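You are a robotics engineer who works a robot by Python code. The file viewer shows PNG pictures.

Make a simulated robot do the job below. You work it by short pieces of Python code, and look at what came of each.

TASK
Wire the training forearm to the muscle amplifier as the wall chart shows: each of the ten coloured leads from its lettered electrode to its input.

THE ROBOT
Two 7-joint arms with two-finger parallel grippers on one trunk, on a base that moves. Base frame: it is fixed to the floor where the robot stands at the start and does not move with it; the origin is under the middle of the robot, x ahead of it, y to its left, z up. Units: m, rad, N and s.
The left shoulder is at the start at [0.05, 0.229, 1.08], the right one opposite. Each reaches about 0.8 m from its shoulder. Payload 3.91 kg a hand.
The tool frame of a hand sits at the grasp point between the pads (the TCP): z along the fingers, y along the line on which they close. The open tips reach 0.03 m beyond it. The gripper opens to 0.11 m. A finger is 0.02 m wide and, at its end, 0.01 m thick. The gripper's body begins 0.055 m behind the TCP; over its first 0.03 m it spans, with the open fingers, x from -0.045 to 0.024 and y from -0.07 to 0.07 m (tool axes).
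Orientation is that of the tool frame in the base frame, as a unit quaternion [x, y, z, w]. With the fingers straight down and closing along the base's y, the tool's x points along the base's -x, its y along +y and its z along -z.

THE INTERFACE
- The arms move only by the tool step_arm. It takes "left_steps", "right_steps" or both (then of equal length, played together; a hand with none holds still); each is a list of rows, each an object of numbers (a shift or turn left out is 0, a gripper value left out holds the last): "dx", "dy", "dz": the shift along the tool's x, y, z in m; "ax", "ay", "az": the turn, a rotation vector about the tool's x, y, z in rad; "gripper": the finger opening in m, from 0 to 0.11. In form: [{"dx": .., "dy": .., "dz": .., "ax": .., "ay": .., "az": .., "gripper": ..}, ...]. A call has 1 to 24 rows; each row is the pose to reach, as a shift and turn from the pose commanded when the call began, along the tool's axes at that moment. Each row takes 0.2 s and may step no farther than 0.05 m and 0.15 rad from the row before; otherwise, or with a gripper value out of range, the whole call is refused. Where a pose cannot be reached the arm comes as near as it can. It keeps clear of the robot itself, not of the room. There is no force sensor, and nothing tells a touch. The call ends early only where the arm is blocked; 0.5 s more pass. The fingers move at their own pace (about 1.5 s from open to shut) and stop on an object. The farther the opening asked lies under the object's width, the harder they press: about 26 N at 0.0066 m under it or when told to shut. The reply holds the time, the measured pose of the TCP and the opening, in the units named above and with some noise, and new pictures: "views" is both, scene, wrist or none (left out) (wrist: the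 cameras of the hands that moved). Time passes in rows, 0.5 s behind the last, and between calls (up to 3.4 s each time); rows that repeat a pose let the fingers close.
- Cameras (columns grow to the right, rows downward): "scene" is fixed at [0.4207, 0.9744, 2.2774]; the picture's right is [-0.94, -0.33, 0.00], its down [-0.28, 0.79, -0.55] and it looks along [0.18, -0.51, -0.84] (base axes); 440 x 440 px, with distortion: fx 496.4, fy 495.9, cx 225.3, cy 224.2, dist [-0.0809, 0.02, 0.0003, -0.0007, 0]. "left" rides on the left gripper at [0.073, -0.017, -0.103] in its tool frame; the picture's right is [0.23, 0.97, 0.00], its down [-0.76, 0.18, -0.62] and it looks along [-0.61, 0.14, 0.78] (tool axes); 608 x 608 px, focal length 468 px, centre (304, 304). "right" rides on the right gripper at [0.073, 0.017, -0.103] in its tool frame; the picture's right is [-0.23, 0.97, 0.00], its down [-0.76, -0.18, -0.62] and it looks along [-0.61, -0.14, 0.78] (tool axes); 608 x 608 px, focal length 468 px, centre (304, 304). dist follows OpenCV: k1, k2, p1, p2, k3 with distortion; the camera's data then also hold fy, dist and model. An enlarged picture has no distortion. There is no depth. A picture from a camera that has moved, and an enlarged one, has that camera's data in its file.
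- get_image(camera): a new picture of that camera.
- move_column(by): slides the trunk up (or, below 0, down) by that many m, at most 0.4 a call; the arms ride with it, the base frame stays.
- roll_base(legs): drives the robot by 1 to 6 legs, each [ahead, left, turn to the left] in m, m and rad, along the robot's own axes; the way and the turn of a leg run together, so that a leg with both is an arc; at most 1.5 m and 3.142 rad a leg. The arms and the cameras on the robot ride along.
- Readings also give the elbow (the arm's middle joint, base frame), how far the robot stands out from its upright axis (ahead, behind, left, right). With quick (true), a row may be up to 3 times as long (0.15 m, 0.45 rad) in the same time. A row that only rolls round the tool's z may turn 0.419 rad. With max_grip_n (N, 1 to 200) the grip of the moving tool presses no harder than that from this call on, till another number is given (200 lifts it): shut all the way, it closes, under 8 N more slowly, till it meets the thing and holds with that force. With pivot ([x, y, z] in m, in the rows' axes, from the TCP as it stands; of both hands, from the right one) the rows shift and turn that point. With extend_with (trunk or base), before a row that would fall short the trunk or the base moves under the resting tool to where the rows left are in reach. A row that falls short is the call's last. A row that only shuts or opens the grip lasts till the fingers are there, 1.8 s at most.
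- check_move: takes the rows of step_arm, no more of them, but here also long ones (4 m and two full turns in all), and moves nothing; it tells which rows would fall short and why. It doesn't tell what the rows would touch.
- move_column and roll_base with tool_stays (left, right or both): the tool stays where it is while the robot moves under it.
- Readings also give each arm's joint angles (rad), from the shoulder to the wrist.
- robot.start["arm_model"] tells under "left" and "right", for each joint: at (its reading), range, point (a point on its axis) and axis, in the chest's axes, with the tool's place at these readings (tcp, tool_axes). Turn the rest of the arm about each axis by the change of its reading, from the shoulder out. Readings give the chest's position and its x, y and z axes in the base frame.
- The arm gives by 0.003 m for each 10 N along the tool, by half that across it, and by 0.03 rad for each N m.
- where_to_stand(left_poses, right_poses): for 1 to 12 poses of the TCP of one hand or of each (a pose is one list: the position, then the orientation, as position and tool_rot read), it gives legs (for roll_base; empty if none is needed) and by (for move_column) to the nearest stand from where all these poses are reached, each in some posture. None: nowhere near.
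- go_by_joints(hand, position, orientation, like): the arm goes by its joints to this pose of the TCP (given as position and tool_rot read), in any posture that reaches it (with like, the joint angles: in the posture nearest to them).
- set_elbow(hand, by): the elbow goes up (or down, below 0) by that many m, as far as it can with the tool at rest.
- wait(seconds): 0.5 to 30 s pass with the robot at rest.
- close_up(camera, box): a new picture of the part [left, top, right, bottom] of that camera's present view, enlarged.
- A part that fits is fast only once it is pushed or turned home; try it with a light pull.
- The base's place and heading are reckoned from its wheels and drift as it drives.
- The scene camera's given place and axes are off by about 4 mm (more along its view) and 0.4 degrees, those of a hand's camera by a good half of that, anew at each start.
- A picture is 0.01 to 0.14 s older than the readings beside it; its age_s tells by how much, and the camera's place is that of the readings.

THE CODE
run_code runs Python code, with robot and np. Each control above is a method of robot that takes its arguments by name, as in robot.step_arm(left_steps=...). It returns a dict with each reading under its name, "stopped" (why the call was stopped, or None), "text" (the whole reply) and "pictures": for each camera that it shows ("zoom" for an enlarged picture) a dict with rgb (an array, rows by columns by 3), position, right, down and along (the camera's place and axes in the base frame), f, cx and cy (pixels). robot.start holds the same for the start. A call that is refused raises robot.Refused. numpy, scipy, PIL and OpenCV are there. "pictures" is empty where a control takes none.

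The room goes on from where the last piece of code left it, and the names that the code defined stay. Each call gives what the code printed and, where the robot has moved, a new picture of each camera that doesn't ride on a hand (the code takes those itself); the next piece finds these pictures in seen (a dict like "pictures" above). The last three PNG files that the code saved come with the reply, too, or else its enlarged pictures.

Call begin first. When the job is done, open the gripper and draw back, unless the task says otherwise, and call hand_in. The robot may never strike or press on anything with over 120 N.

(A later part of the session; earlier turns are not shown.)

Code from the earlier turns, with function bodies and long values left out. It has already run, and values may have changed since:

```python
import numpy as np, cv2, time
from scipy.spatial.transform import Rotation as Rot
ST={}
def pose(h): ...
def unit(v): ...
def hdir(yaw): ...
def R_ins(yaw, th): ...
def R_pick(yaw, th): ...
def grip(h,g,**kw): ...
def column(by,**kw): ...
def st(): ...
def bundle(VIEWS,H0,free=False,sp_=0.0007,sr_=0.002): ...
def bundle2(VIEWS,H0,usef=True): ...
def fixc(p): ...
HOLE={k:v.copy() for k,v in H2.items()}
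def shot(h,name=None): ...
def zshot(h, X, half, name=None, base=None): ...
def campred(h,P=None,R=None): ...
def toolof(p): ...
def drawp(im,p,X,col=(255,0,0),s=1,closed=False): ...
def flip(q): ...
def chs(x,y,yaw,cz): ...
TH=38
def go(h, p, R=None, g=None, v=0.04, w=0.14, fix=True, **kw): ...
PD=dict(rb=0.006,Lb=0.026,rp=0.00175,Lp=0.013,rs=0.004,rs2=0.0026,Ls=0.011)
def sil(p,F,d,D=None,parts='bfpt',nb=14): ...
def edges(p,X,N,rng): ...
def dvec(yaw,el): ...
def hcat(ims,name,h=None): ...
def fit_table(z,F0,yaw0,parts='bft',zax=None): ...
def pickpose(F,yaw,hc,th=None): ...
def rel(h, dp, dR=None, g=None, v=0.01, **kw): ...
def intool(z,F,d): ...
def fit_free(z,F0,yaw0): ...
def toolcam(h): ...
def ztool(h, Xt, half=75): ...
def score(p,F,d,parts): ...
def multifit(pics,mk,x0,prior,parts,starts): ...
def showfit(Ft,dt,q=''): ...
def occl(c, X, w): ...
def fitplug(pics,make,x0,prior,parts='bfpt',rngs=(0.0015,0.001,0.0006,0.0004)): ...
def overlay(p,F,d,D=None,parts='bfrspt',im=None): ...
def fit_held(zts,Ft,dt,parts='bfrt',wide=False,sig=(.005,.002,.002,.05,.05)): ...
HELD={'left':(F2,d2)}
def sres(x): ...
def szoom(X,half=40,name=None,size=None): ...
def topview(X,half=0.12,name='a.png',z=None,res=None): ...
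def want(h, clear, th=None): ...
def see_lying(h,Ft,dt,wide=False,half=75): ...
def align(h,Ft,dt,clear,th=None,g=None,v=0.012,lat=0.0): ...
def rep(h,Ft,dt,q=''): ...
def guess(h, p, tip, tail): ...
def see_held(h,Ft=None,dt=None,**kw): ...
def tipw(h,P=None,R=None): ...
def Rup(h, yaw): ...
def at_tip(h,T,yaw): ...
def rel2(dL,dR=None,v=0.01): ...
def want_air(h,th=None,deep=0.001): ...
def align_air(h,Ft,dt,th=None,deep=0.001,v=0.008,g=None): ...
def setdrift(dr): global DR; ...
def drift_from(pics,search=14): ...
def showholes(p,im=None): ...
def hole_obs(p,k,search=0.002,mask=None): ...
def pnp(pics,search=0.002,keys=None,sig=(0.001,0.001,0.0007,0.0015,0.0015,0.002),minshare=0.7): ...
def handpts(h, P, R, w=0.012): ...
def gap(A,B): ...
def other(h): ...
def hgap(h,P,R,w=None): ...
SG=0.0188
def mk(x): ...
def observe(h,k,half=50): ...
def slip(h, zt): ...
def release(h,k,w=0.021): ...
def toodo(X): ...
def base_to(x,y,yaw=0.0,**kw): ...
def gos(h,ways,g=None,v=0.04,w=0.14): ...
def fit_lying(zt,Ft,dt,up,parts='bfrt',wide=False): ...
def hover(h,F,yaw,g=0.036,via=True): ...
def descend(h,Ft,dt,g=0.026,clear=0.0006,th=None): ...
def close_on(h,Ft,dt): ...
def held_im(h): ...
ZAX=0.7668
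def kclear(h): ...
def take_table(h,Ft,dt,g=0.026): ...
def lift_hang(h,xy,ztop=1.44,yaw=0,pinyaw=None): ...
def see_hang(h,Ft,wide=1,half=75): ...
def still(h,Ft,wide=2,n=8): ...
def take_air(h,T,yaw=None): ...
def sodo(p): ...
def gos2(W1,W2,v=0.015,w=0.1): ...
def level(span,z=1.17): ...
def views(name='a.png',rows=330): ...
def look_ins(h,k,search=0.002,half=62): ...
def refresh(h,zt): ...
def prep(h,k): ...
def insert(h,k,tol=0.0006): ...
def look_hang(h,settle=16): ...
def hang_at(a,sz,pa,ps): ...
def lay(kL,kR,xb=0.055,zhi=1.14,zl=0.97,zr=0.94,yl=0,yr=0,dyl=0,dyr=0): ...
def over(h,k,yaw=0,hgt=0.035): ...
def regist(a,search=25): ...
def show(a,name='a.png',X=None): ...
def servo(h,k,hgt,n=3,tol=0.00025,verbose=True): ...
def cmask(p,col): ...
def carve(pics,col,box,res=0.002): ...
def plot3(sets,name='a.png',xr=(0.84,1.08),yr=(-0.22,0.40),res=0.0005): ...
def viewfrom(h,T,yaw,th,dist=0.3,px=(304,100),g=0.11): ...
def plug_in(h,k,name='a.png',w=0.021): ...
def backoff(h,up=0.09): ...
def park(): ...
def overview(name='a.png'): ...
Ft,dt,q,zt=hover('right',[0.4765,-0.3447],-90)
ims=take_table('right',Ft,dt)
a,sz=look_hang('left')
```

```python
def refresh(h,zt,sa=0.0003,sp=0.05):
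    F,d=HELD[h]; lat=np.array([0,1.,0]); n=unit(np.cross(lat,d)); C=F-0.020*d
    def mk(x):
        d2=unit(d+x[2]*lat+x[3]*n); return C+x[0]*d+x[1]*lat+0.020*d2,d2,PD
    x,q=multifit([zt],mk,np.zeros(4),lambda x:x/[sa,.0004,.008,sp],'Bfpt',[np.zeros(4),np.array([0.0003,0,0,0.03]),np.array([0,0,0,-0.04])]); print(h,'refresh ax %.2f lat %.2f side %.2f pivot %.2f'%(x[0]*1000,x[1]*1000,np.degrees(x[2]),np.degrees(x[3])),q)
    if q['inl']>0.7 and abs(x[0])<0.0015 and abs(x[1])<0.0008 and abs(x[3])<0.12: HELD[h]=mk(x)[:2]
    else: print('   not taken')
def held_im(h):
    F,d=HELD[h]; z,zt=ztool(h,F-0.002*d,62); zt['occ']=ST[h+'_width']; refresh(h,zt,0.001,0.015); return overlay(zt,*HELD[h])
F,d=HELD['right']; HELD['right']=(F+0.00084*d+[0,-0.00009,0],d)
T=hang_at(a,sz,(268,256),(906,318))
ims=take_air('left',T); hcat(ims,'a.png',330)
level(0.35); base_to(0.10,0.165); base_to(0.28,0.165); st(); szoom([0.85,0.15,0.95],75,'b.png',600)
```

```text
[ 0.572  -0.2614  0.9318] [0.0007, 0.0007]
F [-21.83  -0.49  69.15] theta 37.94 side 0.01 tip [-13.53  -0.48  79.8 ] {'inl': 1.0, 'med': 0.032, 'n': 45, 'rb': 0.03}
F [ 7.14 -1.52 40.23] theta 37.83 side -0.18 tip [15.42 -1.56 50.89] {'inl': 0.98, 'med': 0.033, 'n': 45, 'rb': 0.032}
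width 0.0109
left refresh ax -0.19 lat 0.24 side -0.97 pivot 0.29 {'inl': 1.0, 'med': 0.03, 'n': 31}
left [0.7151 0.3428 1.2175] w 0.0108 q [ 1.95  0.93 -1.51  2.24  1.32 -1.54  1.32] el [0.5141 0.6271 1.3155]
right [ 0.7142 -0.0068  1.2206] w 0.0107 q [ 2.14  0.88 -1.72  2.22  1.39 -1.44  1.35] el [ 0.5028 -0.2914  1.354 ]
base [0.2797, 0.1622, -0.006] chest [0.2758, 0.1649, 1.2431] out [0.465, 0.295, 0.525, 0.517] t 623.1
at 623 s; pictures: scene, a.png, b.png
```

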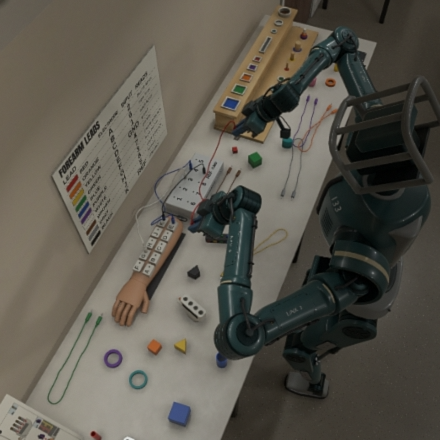

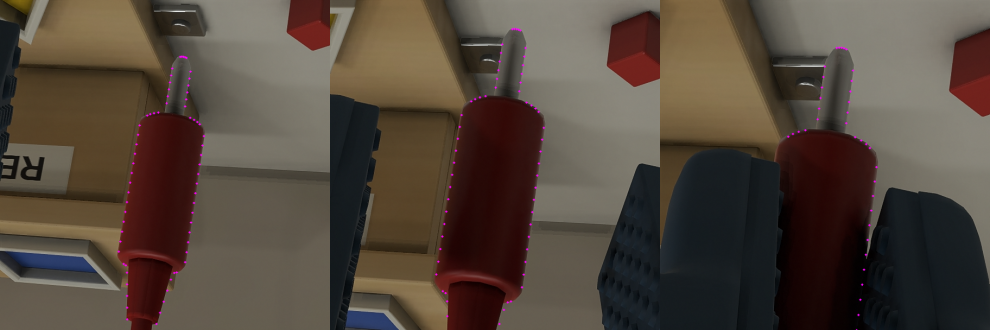

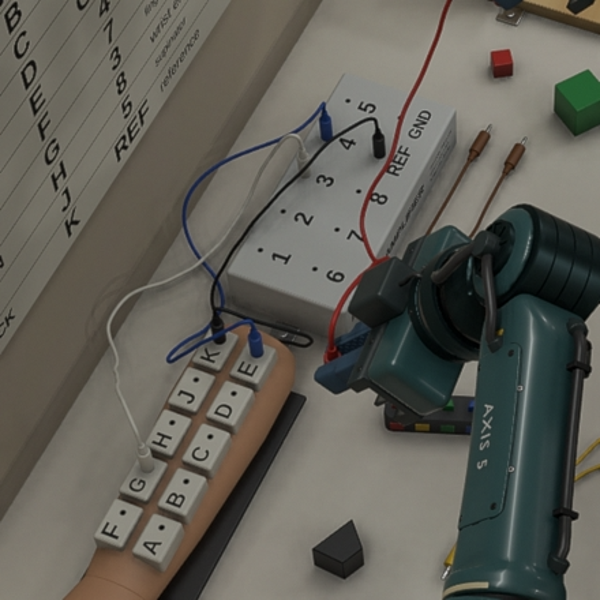

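```python
lay('A','2',zhi=1.12); a=over('right','2',0,0.075); regist(a); show(a)
```

```text
no holes found
at 639 s; pictures: scene, a.png
```

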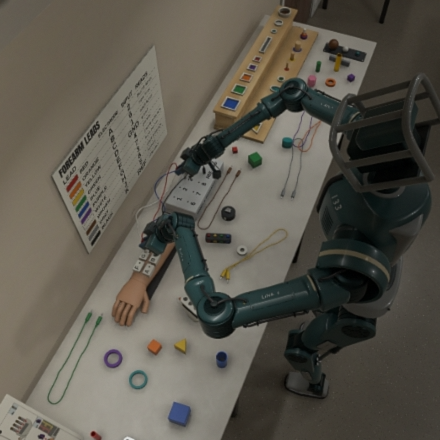

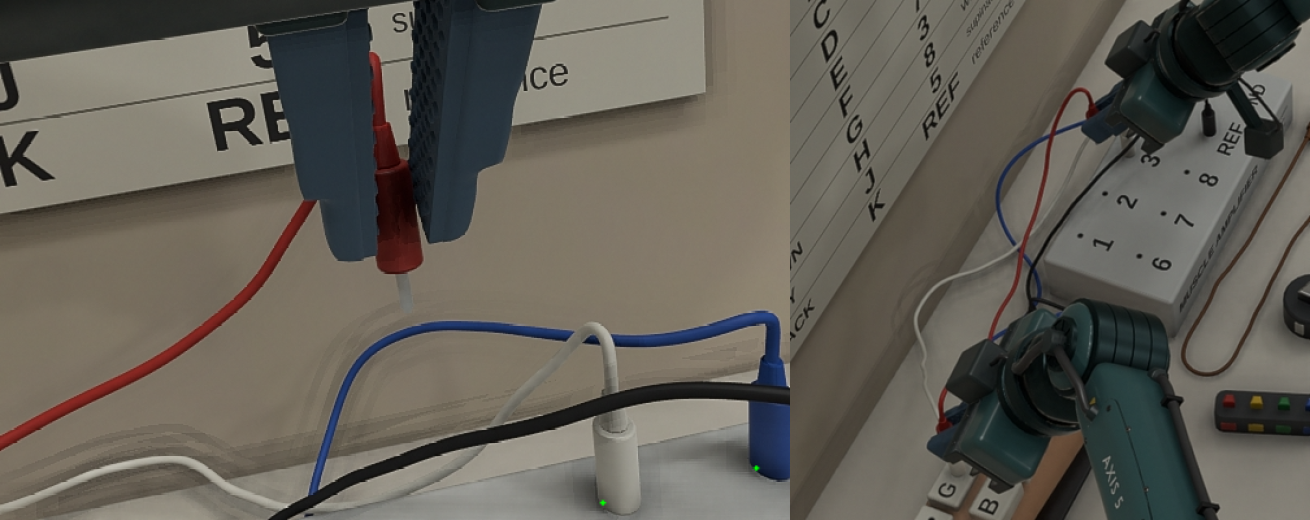

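```python
sz=sodo(szoom([0.94,0.0,0.85],32))
G=carve([a,sz],'black',[(0.88,1.0),(-0.09,0.08),(0.825,0.90)],0.0015); im=plot3([G],None,yr=(-0.17,0.1),xr=(0.86,1.02))
for y in(-0.06,-0.03,-0.015,0.0,0.02,0.035):
    m=G[np.abs(G[:,1]-y)<0.002]; print(y,np.median(m,0) if len(m) else None,m.std(0) if len(m) else None)
hcat([showholes(a)[:330][::-1,::-1],im],'a.png',400)
```

```text
-0.06 [ 0.931 -0.06   0.864] [0.0229 0.0012 0.0205]
-0.03 [ 0.913  -0.03    0.8775] [0.0184 0.0012 0.0167]
-0.015 [ 0.9415 -0.015   0.852 ] [0.0228 0.0012 0.021 ]
0.0 [0.9565 0.     0.8355] [0.0196 0.0012 0.0184]
0.02 [0.916  0.0195 0.867 ] [0.0252 0.0011 0.0224]
0.035 None None
at 639 s; pictures: a.png
```

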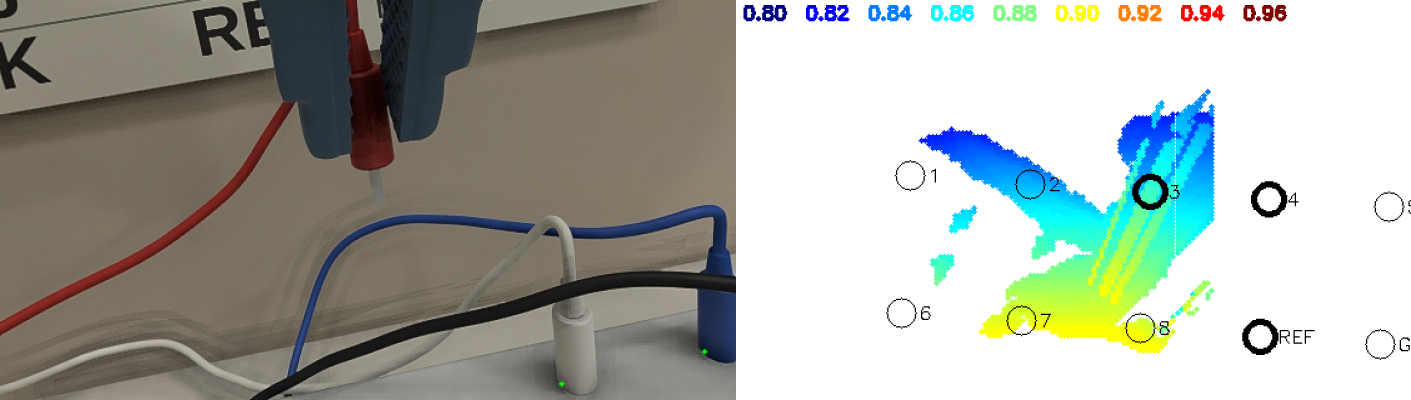

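```python
def tipmove(h,Ts,yaw=0,v=0.008): gos(h,[at_tip(h,T,yaw) for T in Ts],v=v,w=0.08)
H=HOLE['2']; tipmove('right',[H+[-0.04,0,0.075],H+[-0.04,0,0.025]]); a=shot('right'); regist(a); i0=showholes(a)[:330][::-1,::-1]
H=HOLE['2']; tipmove('right',[H+[-0.04,0,0.006],H+[0.035,0,0.005]],v=0.005); i1=showholes(shot('right'))[:330][::-1,::-1]
tipmove('right',[H+[-0.005,0,0.006]],v=0.005); i2=showholes(shot('right'))[:330][::-1,::-1]
hcat([i0,i1,i2],'a.png',300); szoom([0.94,0.0,0.85],36,'b.png',500)
```

```text
drift [-0.0012 -0.0117 -0.0041] ['1', '2', '7', '8'] rms 7.4
at 648 s; pictures: scene, a.png, b.png
```

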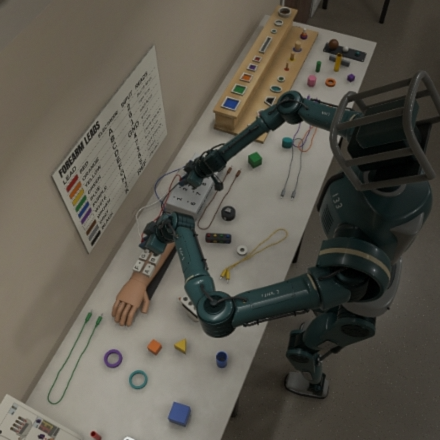

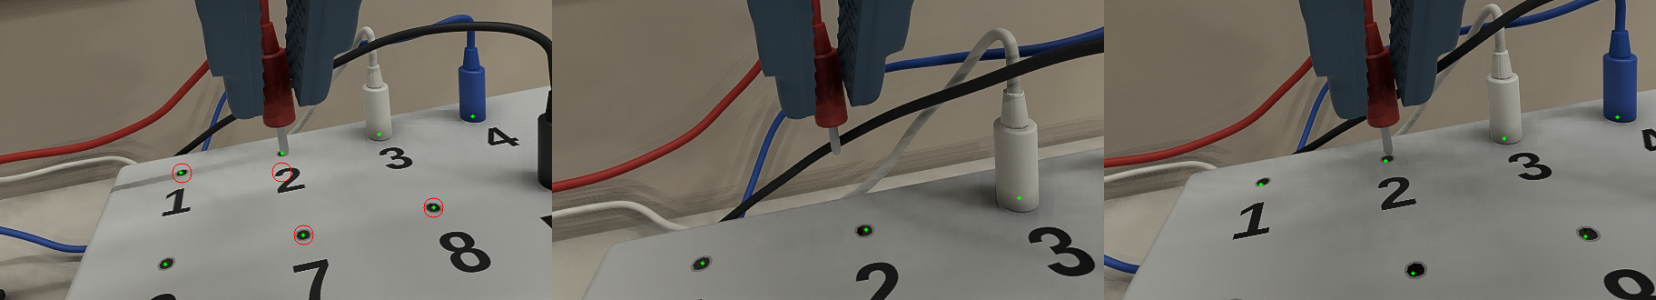

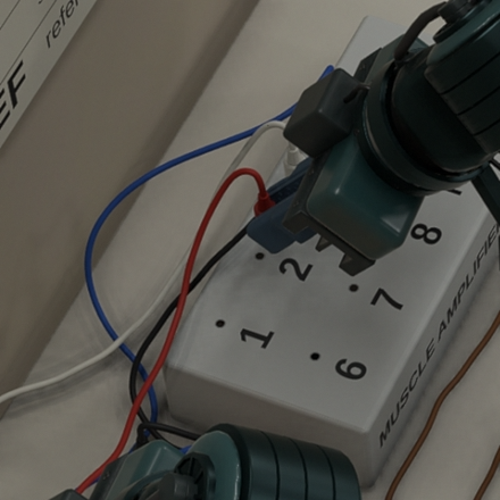

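```python
plug_in('right','2'); backoff('right')
a=over('left','A',0,0.035); regist(a,14); show(a,'b.png')
```

```text
[-6.52  0.47  5.83] {'seen': ['1', '2', '7', '8', '2z'], 'x': array([-0.11,  0.78, -0.63, -0.76,  0.49,  1.5 ]), 'rms': 0.022, 'rad': np.float64(2.21)}
right refresh ax 0.01 lat -0.25 side -0.27 pivot 0.74 {'inl': 1.0, 'med': 0.028, 'n': 27}
2 start [-0.3 -0.   2.1] | -3.4>-2.6 (0.8,-0.0) n3 s0.0 | -8.4>-6.9 (0.8,-0.1) n4 s0.1 | -13.4>-9.4 (0.7,-0.1) n4 s0.0 | -16.4>-10.2 (0.8,-0.0) n4 s-0.0 | -19.4>-13.8 (1.1,-0.0) n4 s0.1 | -21.0>-14.5 (1.0,-0.1) n3 s0.1 | -22.6>-14.5 (1.1,-0.0) n4 s0.1 | pull -14.5
drift [-0.     -0.0114 -0.0041] ['A', 'F', 'H'] rms 0.46
at 664 s; pictures: scene, a.png, b.png
```

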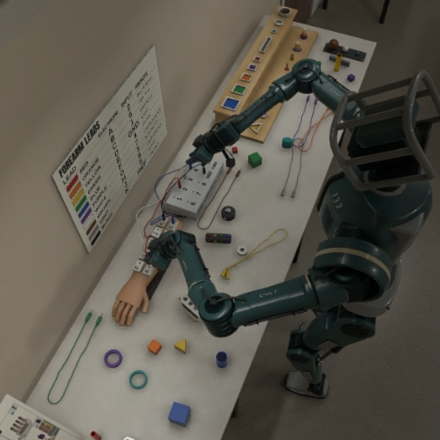

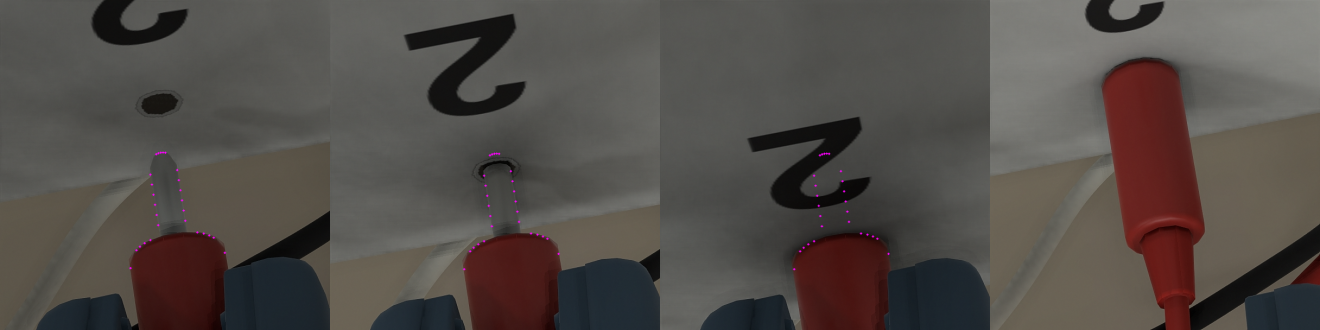

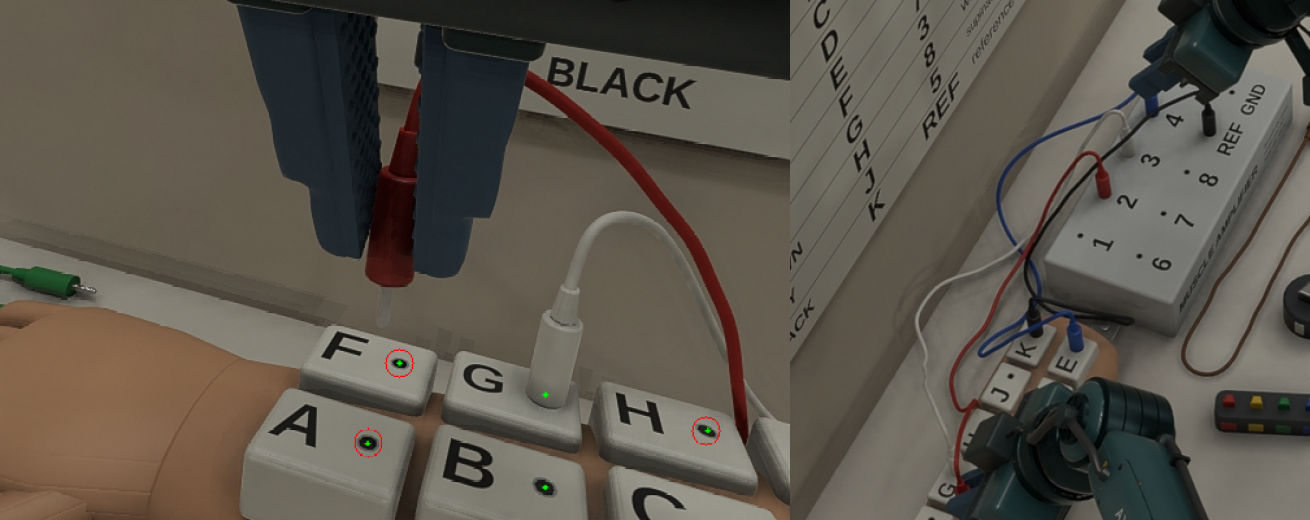

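```python
plug_in('left','A'); backoff('left'); park(); overview('b.png')
```

```text
[-1.12  0.63 35.03] {'seen': ['A', 'B', 'F', 'H', 'Fz'], 'x': array([-0.9 , -0.15,  0.57, -0.36, -0.7 ,  1.48]), 'rms': 0.024, 'rad': np.float64(2.25)}
left refresh ax 0.11 lat 0.10 side 0.65 pivot -0.14 {'inl': 0.94, 'med': 0.03, 'n': 31}
A start [-0.3  0.1  2.3] | -3.2>-3.2 (1.2,-0.0) n2 s-0.1 | -8.2>-7.2 (0.9,0.0) n2 s-0.0 | -11.2>-8.4 (0.7,0.1) n2 s-0.1 | -14.2>-10.1 (1.3,-0.1) n2 s-0.1 | -17.2>-10.9 (0.9,0.0) n2 s-0.1 | -20.2>-14.8 (1.1,0.1) n2 s-0.0 | -21.8>-14.9 (1.1,0.0) n2 s-0.0 | pull -14.8
at 681 s; pictures: scene, a.png, b.png
```

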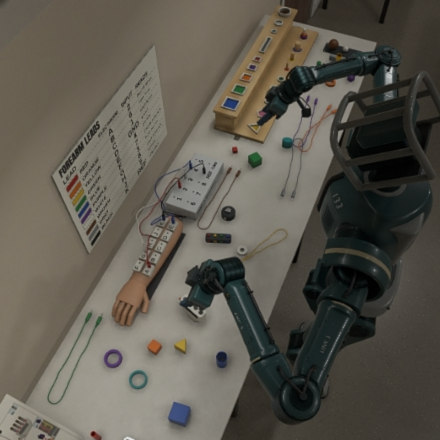

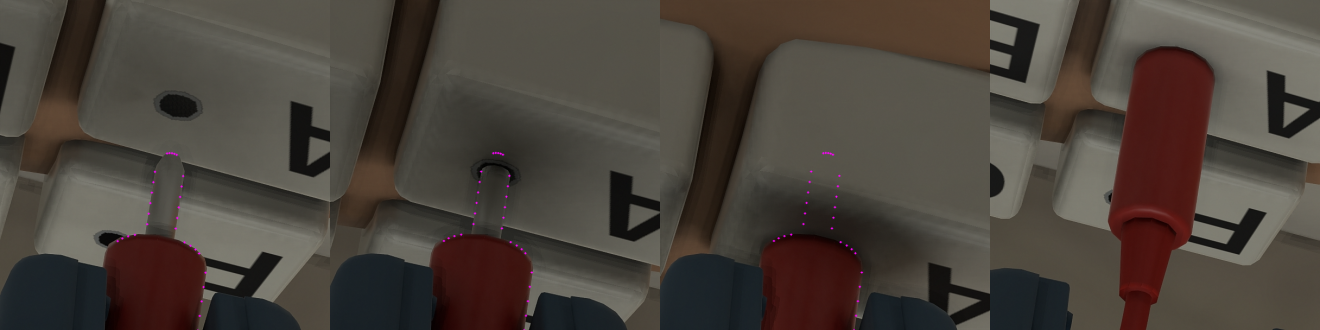

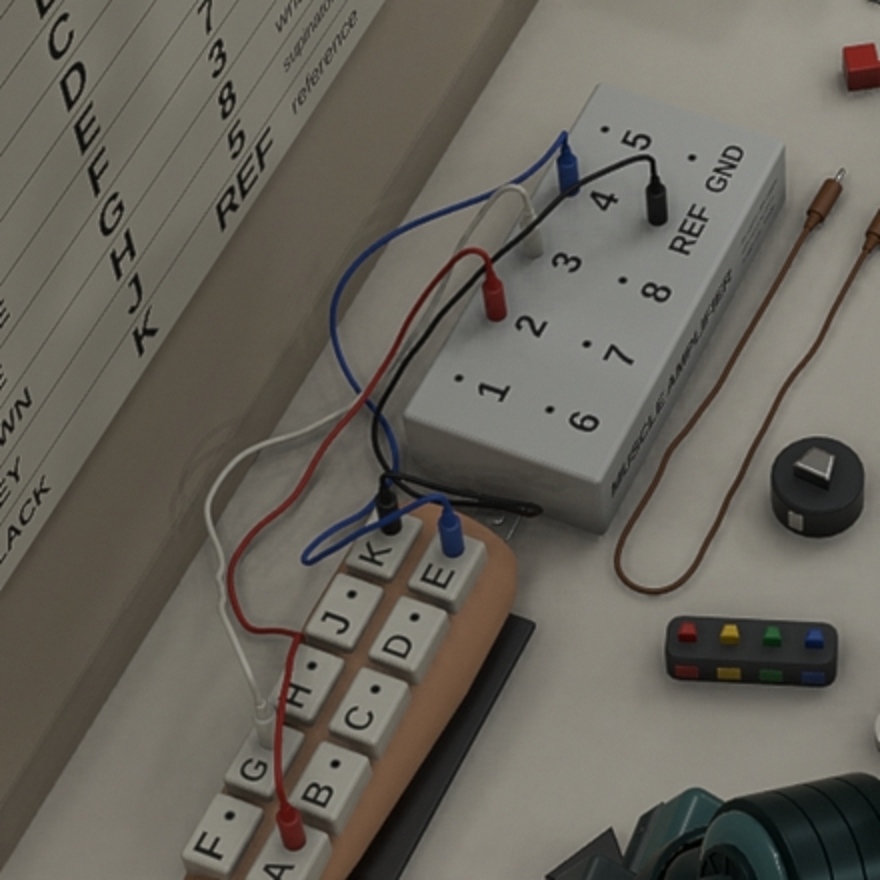

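```python
base_to(0.29,0.10); column(1.18-ST['chest position'][2]); go('right',[0.68,-0.36,1.1],R_ins(0,30)); topview([0.78,-0.17],0.1,'a.png'); st()
```

```text
left [0.6908 0.4327 1.0643] w 0.0497 q [ 1.64  1.49 -1.44  2.32  1.31 -1.36  0.86] el [0.3867 0.6416 1.1886]
right [ 0.678  -0.3591  1.0996] w 0.0496 q [ 1.99  1.73 -1.66  2.06  1.5  -1.39  0.33] el [ 0.3077 -0.4377  1.1658]
base [0.2902, 0.1012, -0.006] chest [0.2871, 0.1027, 1.1794] out [0.426, 0.295, 0.599, 0.595] t 685.8
at 686 s; pictures: scene, a.png
```

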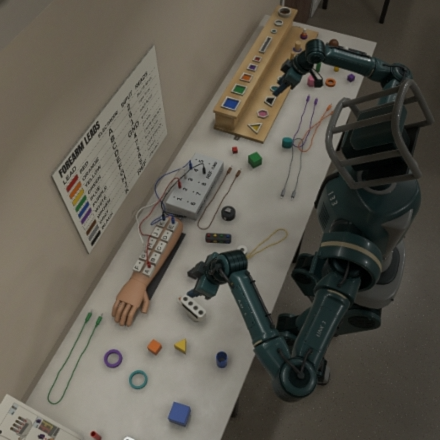

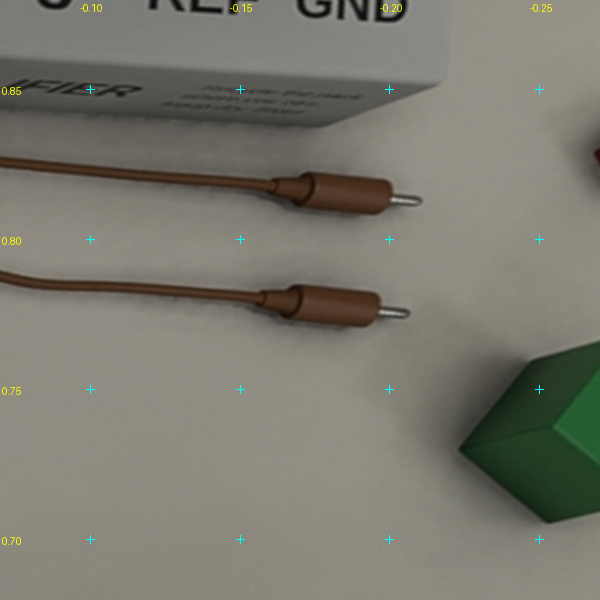

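```python
def hover(h,F,yaw,g=0.036,via=True,th=None):
    th=th or TH; F=toodo([F[0],F[1],ZAX]); R=R_pick(yaw,th); Fd,dd,up=want(h,0.035,th); P=F-R@Fd
    R1=R_pick(yaw,max(70,th)); ways=([(P+[0,0,0.2]+0.04*hdir(yaw),R_ins(yaw+180,15))] if via else [])+[(P+[0,0,0.09],R1),(P,R)]
    gos(h,ways,g=g); P,R=pose(h); Ft,dt=R.T@(F-P),R.T@hdir(yaw)
    Ft,dt,q,zt=see_lying(h,Ft,dt,2,85); print(q)
    if q['inl']<0.8: hcat([overlay(zt,Ft,dt),shot(h)['rgb']],'a.png'); raise RuntimeError('poor fit at hover')
    return Ft,dt,q,zt
def nudge(h,Ft,dt,dxy,dyaw,th,clear=0.0025,g=0.026):
    Ft,dt=align(h,Ft,dt,0.012,th,g=g); Ft,dt,q,zt=see_lying(h,Ft,dt,True); print(q)
    if q['inl']<0.75: hcat([overlay(zt,Ft,dt)],'a.png'); raise RuntimeError('poor fit')
    Ft,dt=align(h,Ft,dt,clear,th); print('w',grip(h,0.009)); P,R=pose(h); Rz=Rot.from_euler('z',dyaw,degrees=True).as_matrix(); C=P+R@Ft
    rel(h,np.r_[dxy,0.0005]+(C-Rz@(C-P))-P,Rz,v=0.006); grip(h,g)
    Ft,dt,q,zt=see_lying(h,Ft,dt,True); print(q); return Ft,dt,q,zt
Ft,dt,q,zt=hover('right',[0.7765,-0.1937],-96.5,th=62); i0=overlay(zt,Ft,dt)
Ft,dt,q,zt=nudge('right',Ft,dt,[-0.02,0],8,62); i1=overlay(zt,Ft,dt)
Ft,dt=align('right',Ft,dt,0.03,62); Ft,dt=align('right',Ft,dt,0.03,TH); Ft,dt,q,zt=see_lying('right',Ft,dt,True); print(q)
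hcat([i0,i1,overlay(zt,Ft,dt)],'a.png',350); st(); P,R=pose('right'); print('rail',[P+R@[-0.024,s*0.053,-0.055] for s in(1,-1)],R@dt)
```

```text
{'inl': 0.98, 'med': 0.039, 'n': 45, 'rb': np.float64(0.079)}
{'inl': 0.93, 'med': 0.017, 'n': 45, 'rb': np.float64(0.003)}
w 0.0109
{'inl': 0.89, 'med': 0.039, 'n': 45, 'rb': np.float64(0.094)}
{'inl': 1.0, 'med': 0.016, 'n': 45, 'rb': np.float64(0.014)}
left [0.6908 0.4325 1.0644] w 0.0497 q [ 1.64  1.49 -1.44  2.32  1.32 -1.37  0.86] el [0.3864 0.6367 1.1864]
right [ 0.7578 -0.1674  0.8151] w 0.0258 q [ 1.44  0.29 -2.24  1.32  1.24 -1.7  -0.36] el [ 0.6323 -0.1993  1.1294]
base [0.2902, 0.1012, -0.006] chest [0.2885, 0.1035, 1.1778] out [0.531, 0.295, 0.599, 0.378] t 696.6
rail [array([ 0.7071, -0.1072,  0.8298]), array([ 0.813 , -0.1114,  0.8301])] [-0.0374 -0.9993 -0.    ]
at 697 s; pictures: scene, a.png
```

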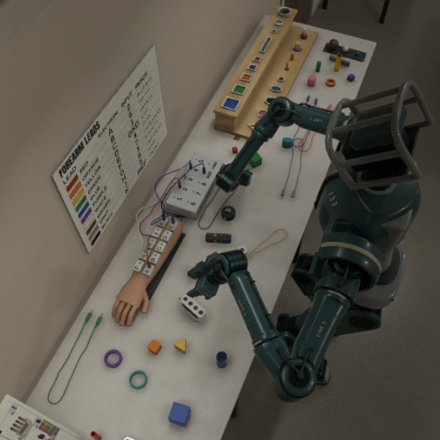

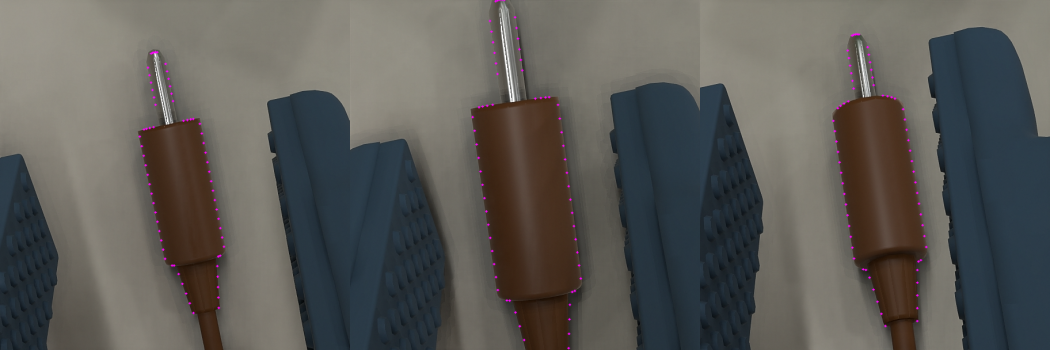

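```python
ims=take_table('right',Ft,dt); hcat(ims,'b.png',300)
lift_hang('right',np.array([0.78,-0.11])); base_to(0.27,0.03,tool_stays='right'); a,sz=look_hang('left'); st()
```

```text
clear 13.46 along -0.47 lat -0.71 yaw -0.03 ({'inl': 1.0, 'med': 0.018, 'n': 45, 'rb': np.float64(-0.023)}, np.float64(11.4))
clear 2.14 along 0.05 lat 0.19 yaw 0.51 ({'inl': 1.0, 'med': 0.025, 'n': 45, 'rb': np.float64(-0.024)}, np.float64(0.8))
clear 1.07 along -0.59 lat 0.15 yaw 0.06 ({'inl': 0.93, 'med': 0.071, 'n': 45, 'rb': np.float64(0.089)}, np.float64(-0.2))
clear 0.07 along -0.48 lat 0.07 yaw 0.25 ({'inl': 0.98, 'med': 0.025, 'n': 45, 'rb': np.float64(0.038)}, np.float64(-1.3))
clear -0.03 along -0.56 lat 0.20 yaw 0.24 ({'inl': 0.98, 'med': 0.065, 'n': 45, 'rb': np.float64(0.118)}, np.float64(-1.2))
depth scale 1.0002
clear 0.17 along -0.43 lat 0.08 yaw 0.31 {'inl': 0.98, 'med': 0.026, 'n': 45, 'rb': np.float64(0.042)}
width 0.0104
right refresh ax 1.00 lat -0.24 side 0.02 pivot -0.13 {'inl': 1.0, 'med': 0.023, 'n': 26}
left [ 0.6847 -0.0529  0.9802] w 0.0998 q [ 1.44  0.18 -1.63  1.95  0.78 -1.42  1.41] el [0.6239 0.2948 1.14  ]
right [ 0.7612 -0.1083  1.49  ] w 0.0104 q [ 2.53  0.26 -1.6   0.87  1.76 -1.8   0.62] el [ 0.489  -0.2609  1.4324]
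base [0.2654, 0.0308, -0.005] chest [0.2663, 0.0315, 1.1826] out [0.521, 0.295, 0.318, 0.353] t 733.0
at 733 s; pictures: scene, b.png, a.png
```

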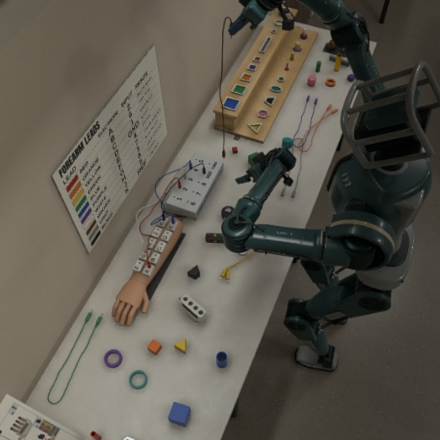

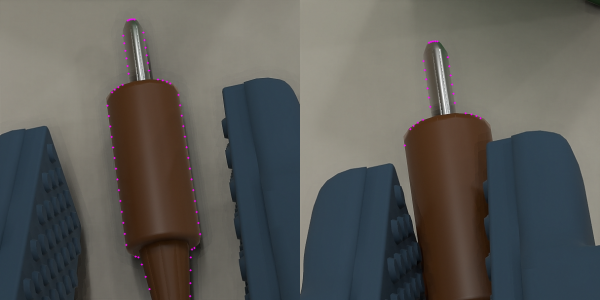

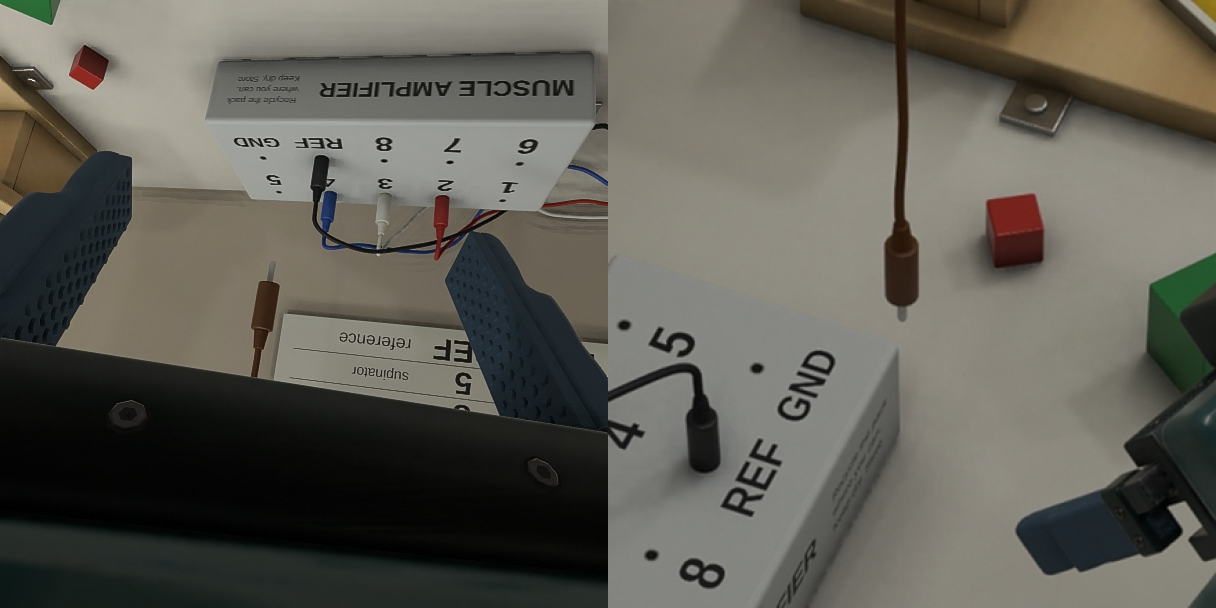

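```python
T=hang_at(a,sz,(273,262),(903,321))
ims=take_air('left',T); hcat(ims,'b.png',300)
level(0.31); base_to(0.28,0.09); column(1.23-ST['chest position'][2],tool_stays='both')
lay('H','8',zhi=1.13,xb=0.06); a=over('right','8',0,0.035); regist(a,18); show(a)
```

```text
[ 0.806  -0.109   0.9321] [0.0001, 0.0001]
F [-20.6   -1.12  65.22] theta 38.47 side 0.16 tip [-12.2   -1.09  75.79] {'inl': 1.0, 'med': 0.028, 'n': 45, 'rb': 0.058}
F [ 6.76 -0.66 40.73] theta 38.45 side 0.18 tip [15.16 -0.62 51.3 ] {'inl': 1.0, 'med': 0.034, 'n': 45, 'rb': 0.077}
width 0.0103
left refresh ax -0.01 lat 0.42 side -0.19 pivot 0.07 {'inl': 1.0, 'med': 0.044, 'n': 31}
drift [-0.0004 -0.012  -0.0045] ['1', '5', '7', '8'] rms 0.38
at 765 s; pictures: scene, b.png, a.png
```

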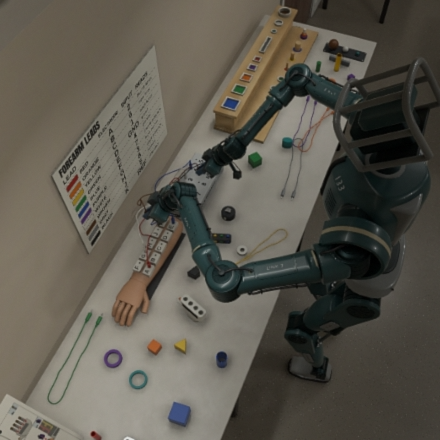

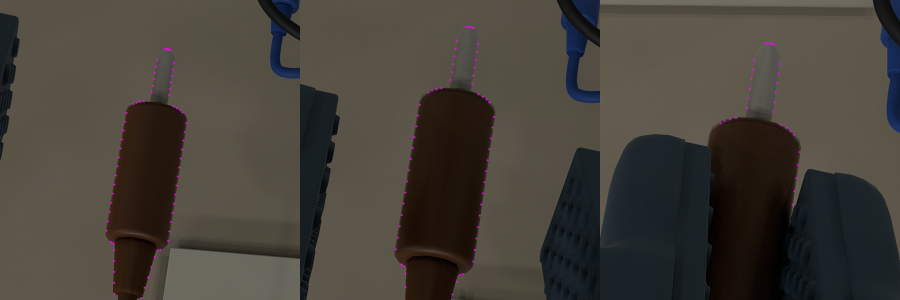

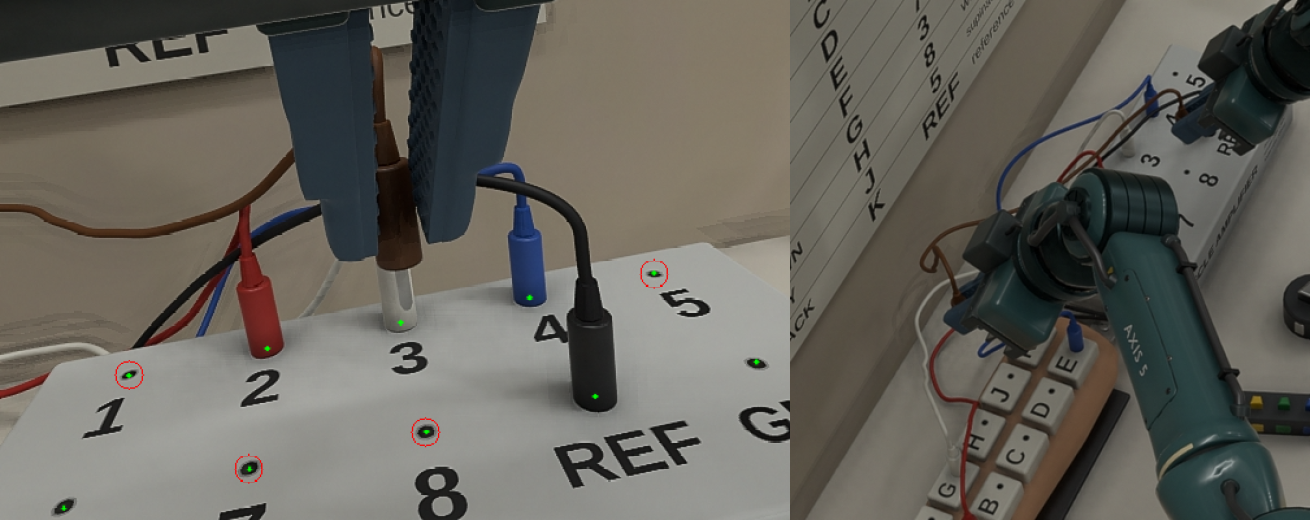

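```python
plug_in('right','8'); backoff('right')
H=HOLE['H']; T=tipw('left'); tipmove('left',[[H[0]-0.035,H[1],T[2]],H+[-0.035,0,0.04]],v=0.012); a=shot('left'); regist(a,14); show(a,'b.png')
```

```text
[ 0.7   0.21 37.28] {'seen': ['1', '5', '6', '7', '8', 'GND'], 'x': array([-0.17, -0.21,  0.24, -1.94,  0.37,  2.53]), 'rms': 0.022, 'rad': np.float64(2.23)}
right refresh ax 0.02 lat -0.16 side -0.10 pivot 0.55 {'inl': 1.0, 'med': 0.008, 'n': 26}
8 start [0.1 0.3 1.7] | -3.8>-3.0 (0.6,-0.2) n5 s-0.0 | -8.8>-7.0 (0.5,-0.2) n5 s-0.0 | -11.8>-8.7 (0.5,-0.1) n5 s-0.1 | -14.8>-9.9 (0.6,-0.1) n5 s-0.1 | -17.8>-13.1 (0.6,-0.1) n4 s-0.2 | -19.4>-14.6 (0.6,-0.1) n4 s0.0 | -21.0>-14.6 (0.6,-0.1) n4 s0.0 | pull -14.6
drift [ 0.0018 -0.0104 -0.0046] ['B', 'C', 'F', 'H', 'J'] rms 0.39
at 781 s; pictures: scene, a.png, b.png
```

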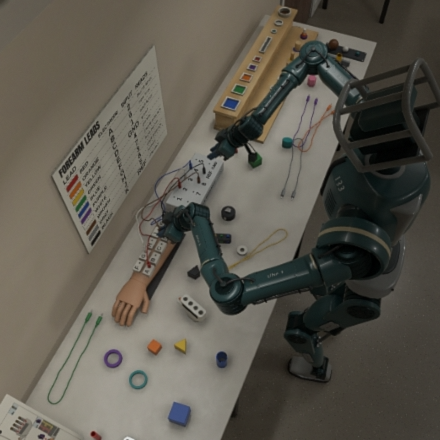

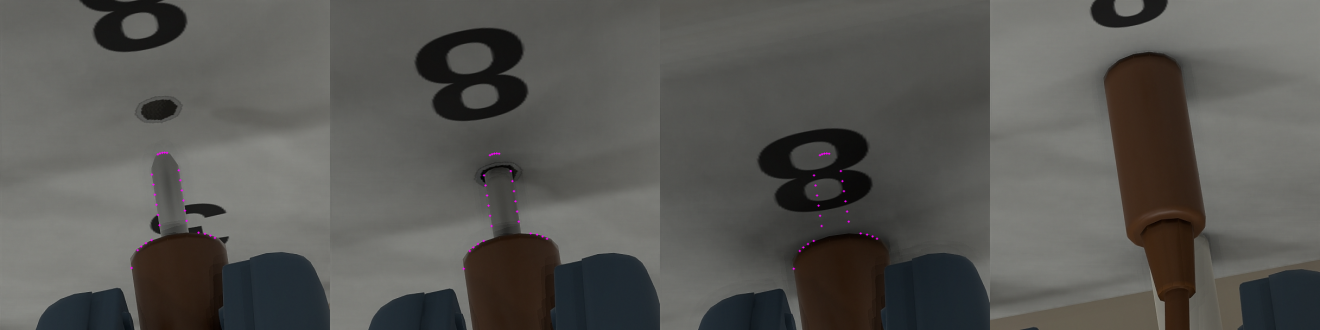

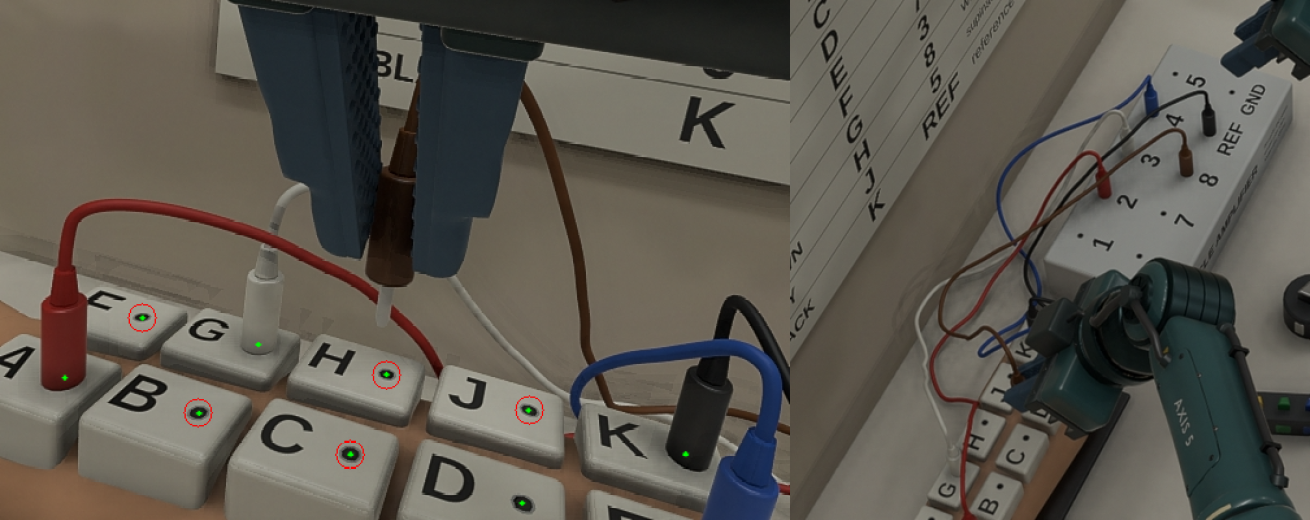

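```python
def sweep_in(h,k,yaw=0,front=0.03,beyond=0.006,hgt=0.007):
    H=HOLE[k]; d=hdir(yaw); tipmove(h,[H-front*d+[0,0,hgt],H+beyond*d+[0,0,hgt],H+[0,0,hgt]],yaw,v=0.005); a=shot(h); return a
a=sweep_in('left','H'); z=zshot('left',HOLE['H']+[0,0,0.012],80); hcat([showholes(a)[:330][::-1,::-1],z['rgb'][::-1,::-1]],'a.png',400)
```

```text
at 785 s; pictures: scene, a.png
```

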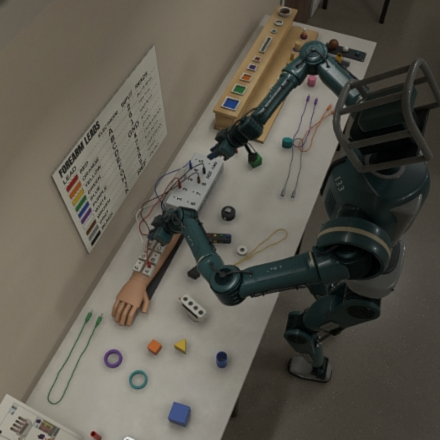

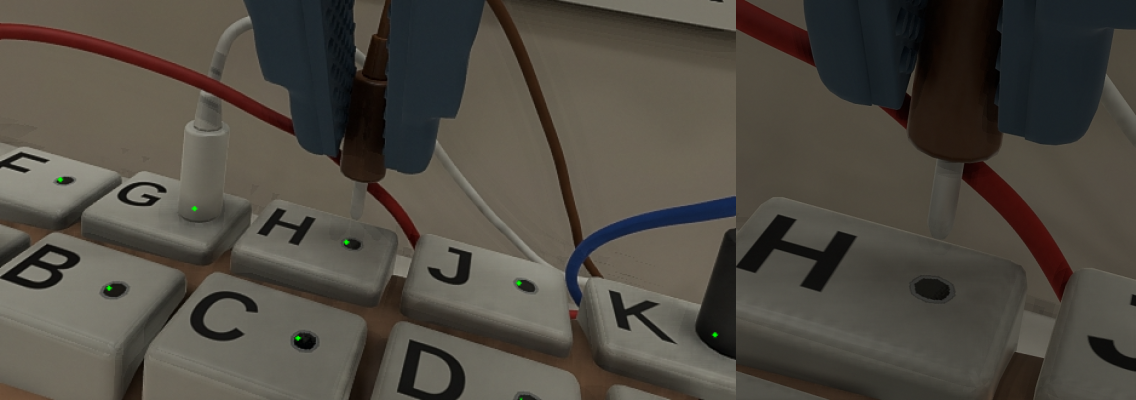

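```python
plug_in('left','H'); backoff('left'); park(); overview('b.png')
```

```text
[0.87 0.39 6.96] {'seen': ['B', 'C', 'F', 'H', 'J', 'Hz'], 'x': array([ 0.37,  1.4 , -0.06, -0.53, -0.08,  2.52]), 'rms': 0.017, 'rad': np.float64(2.24)}
left refresh ax -0.12 lat -0.14 side 0.04 pivot 1.31 {'inl': 0.94, 'med': 0.051, 'n': 31}
H start [-0.4 -0.5  1.7] | -3.8>-2.6 (0.6,-0.1) n5 s-0.0 | -8.8>-7.0 (0.3,0.0) n6 s-0.1 | -11.8>-8.4 (0.3,0.0) n6 s-0.1 | -14.8>-9.7 (0.4,-0.0) n6 s-0.1 | -17.8>-10.5 (0.4,-0.1) n5 s-0.1 | -20.8>-14.7 (0.3,-0.0) n6 s0.0 | -22.4>-14.7 (0.4,-0.0) n6 s-0.0 | pull -14.7
at 803 s; pictures: scene, a.png, b.png
```

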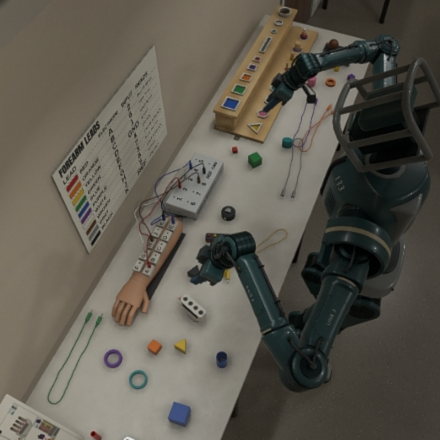

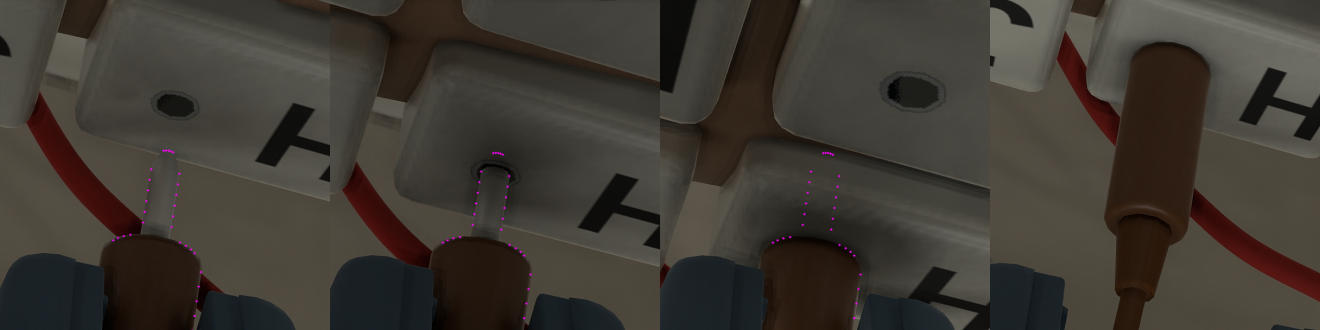

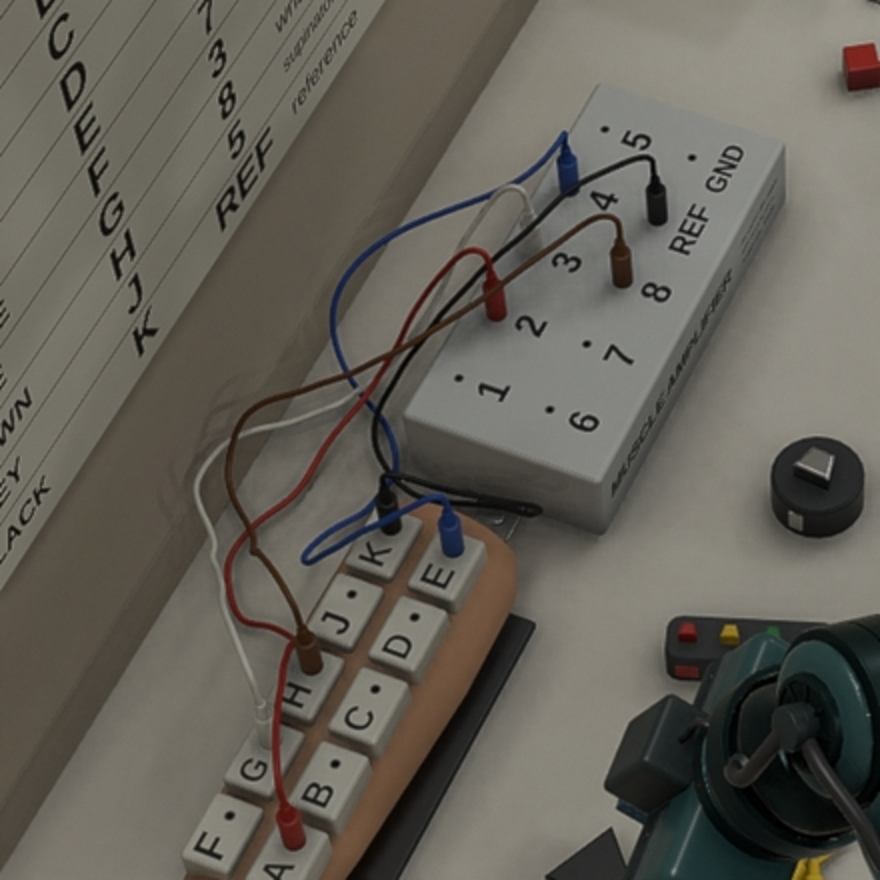

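```python
base_to(0.20,0.03); go('left',[0.56,-0.06,1.14],R_ins(-30,30)); topview([0.63,0.24],0.1,'a.png')
```

```text
at 808 s; pictures: scene, a.png
```

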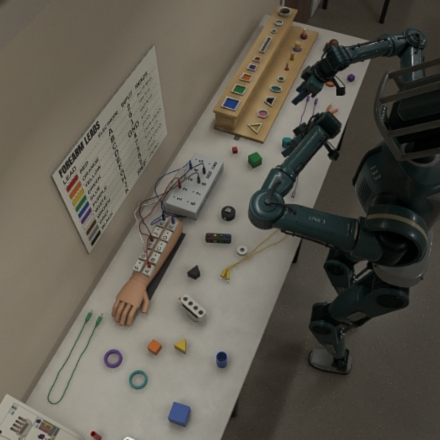

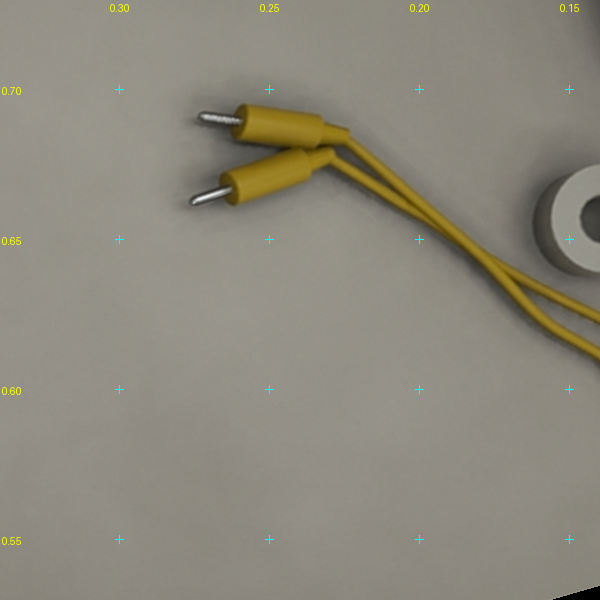

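```python
gos('left',[([0.62,0.24,1.10],R_ins(-45,25))])
SG0=SG
try:
    SG=-0.0025
    Ft,dt,q,zt=hover('left',[0.6668,0.2635],110,g=0.05,th=82); ims=[overlay(zt,Ft,dt)]
    Ft,dt=align('left',Ft,dt,0.016,82); Ft,dt,q,zt=see_lying('left',Ft,dt,True); print(q); ims.append(overlay(zt,Ft,dt))
    Ft,dt=align('left',Ft,dt,0.016,82,g=0.011); grip('left',0.011); ims.append(ztool('left',Ft,110)[0]['rgb'])
finally: SG=SG0
hcat(ims,'a.png',420); st()
```

```text
{'inl': 0.87, 'med': 0.053, 'n': 45, 'rb': np.float64(0.073)}
{'inl': 0.93, 'med': 0.034, 'n': 45, 'rb': np.float64(0.082)}
left [0.6673 0.2627 0.8063] w 0.011 q [ 1.11  0.67 -1.66  1.44  1.18 -1.29 -0.37] el [0.4842 0.4315 1.1176]
right [ 0.5984 -0.2962  1.1394] w 0.0505 q [ 2.15  1.46 -1.9   2.33  1.39 -1.38  0.88] el [ 0.2985 -0.5075  1.2565]
base [0.1972, 0.0254, -0.0] chest [0.2019, 0.026, 1.2344] out [0.529, 0.295, 0.472, 0.599] t 814.2
at 814 s; pictures: scene, a.png
```

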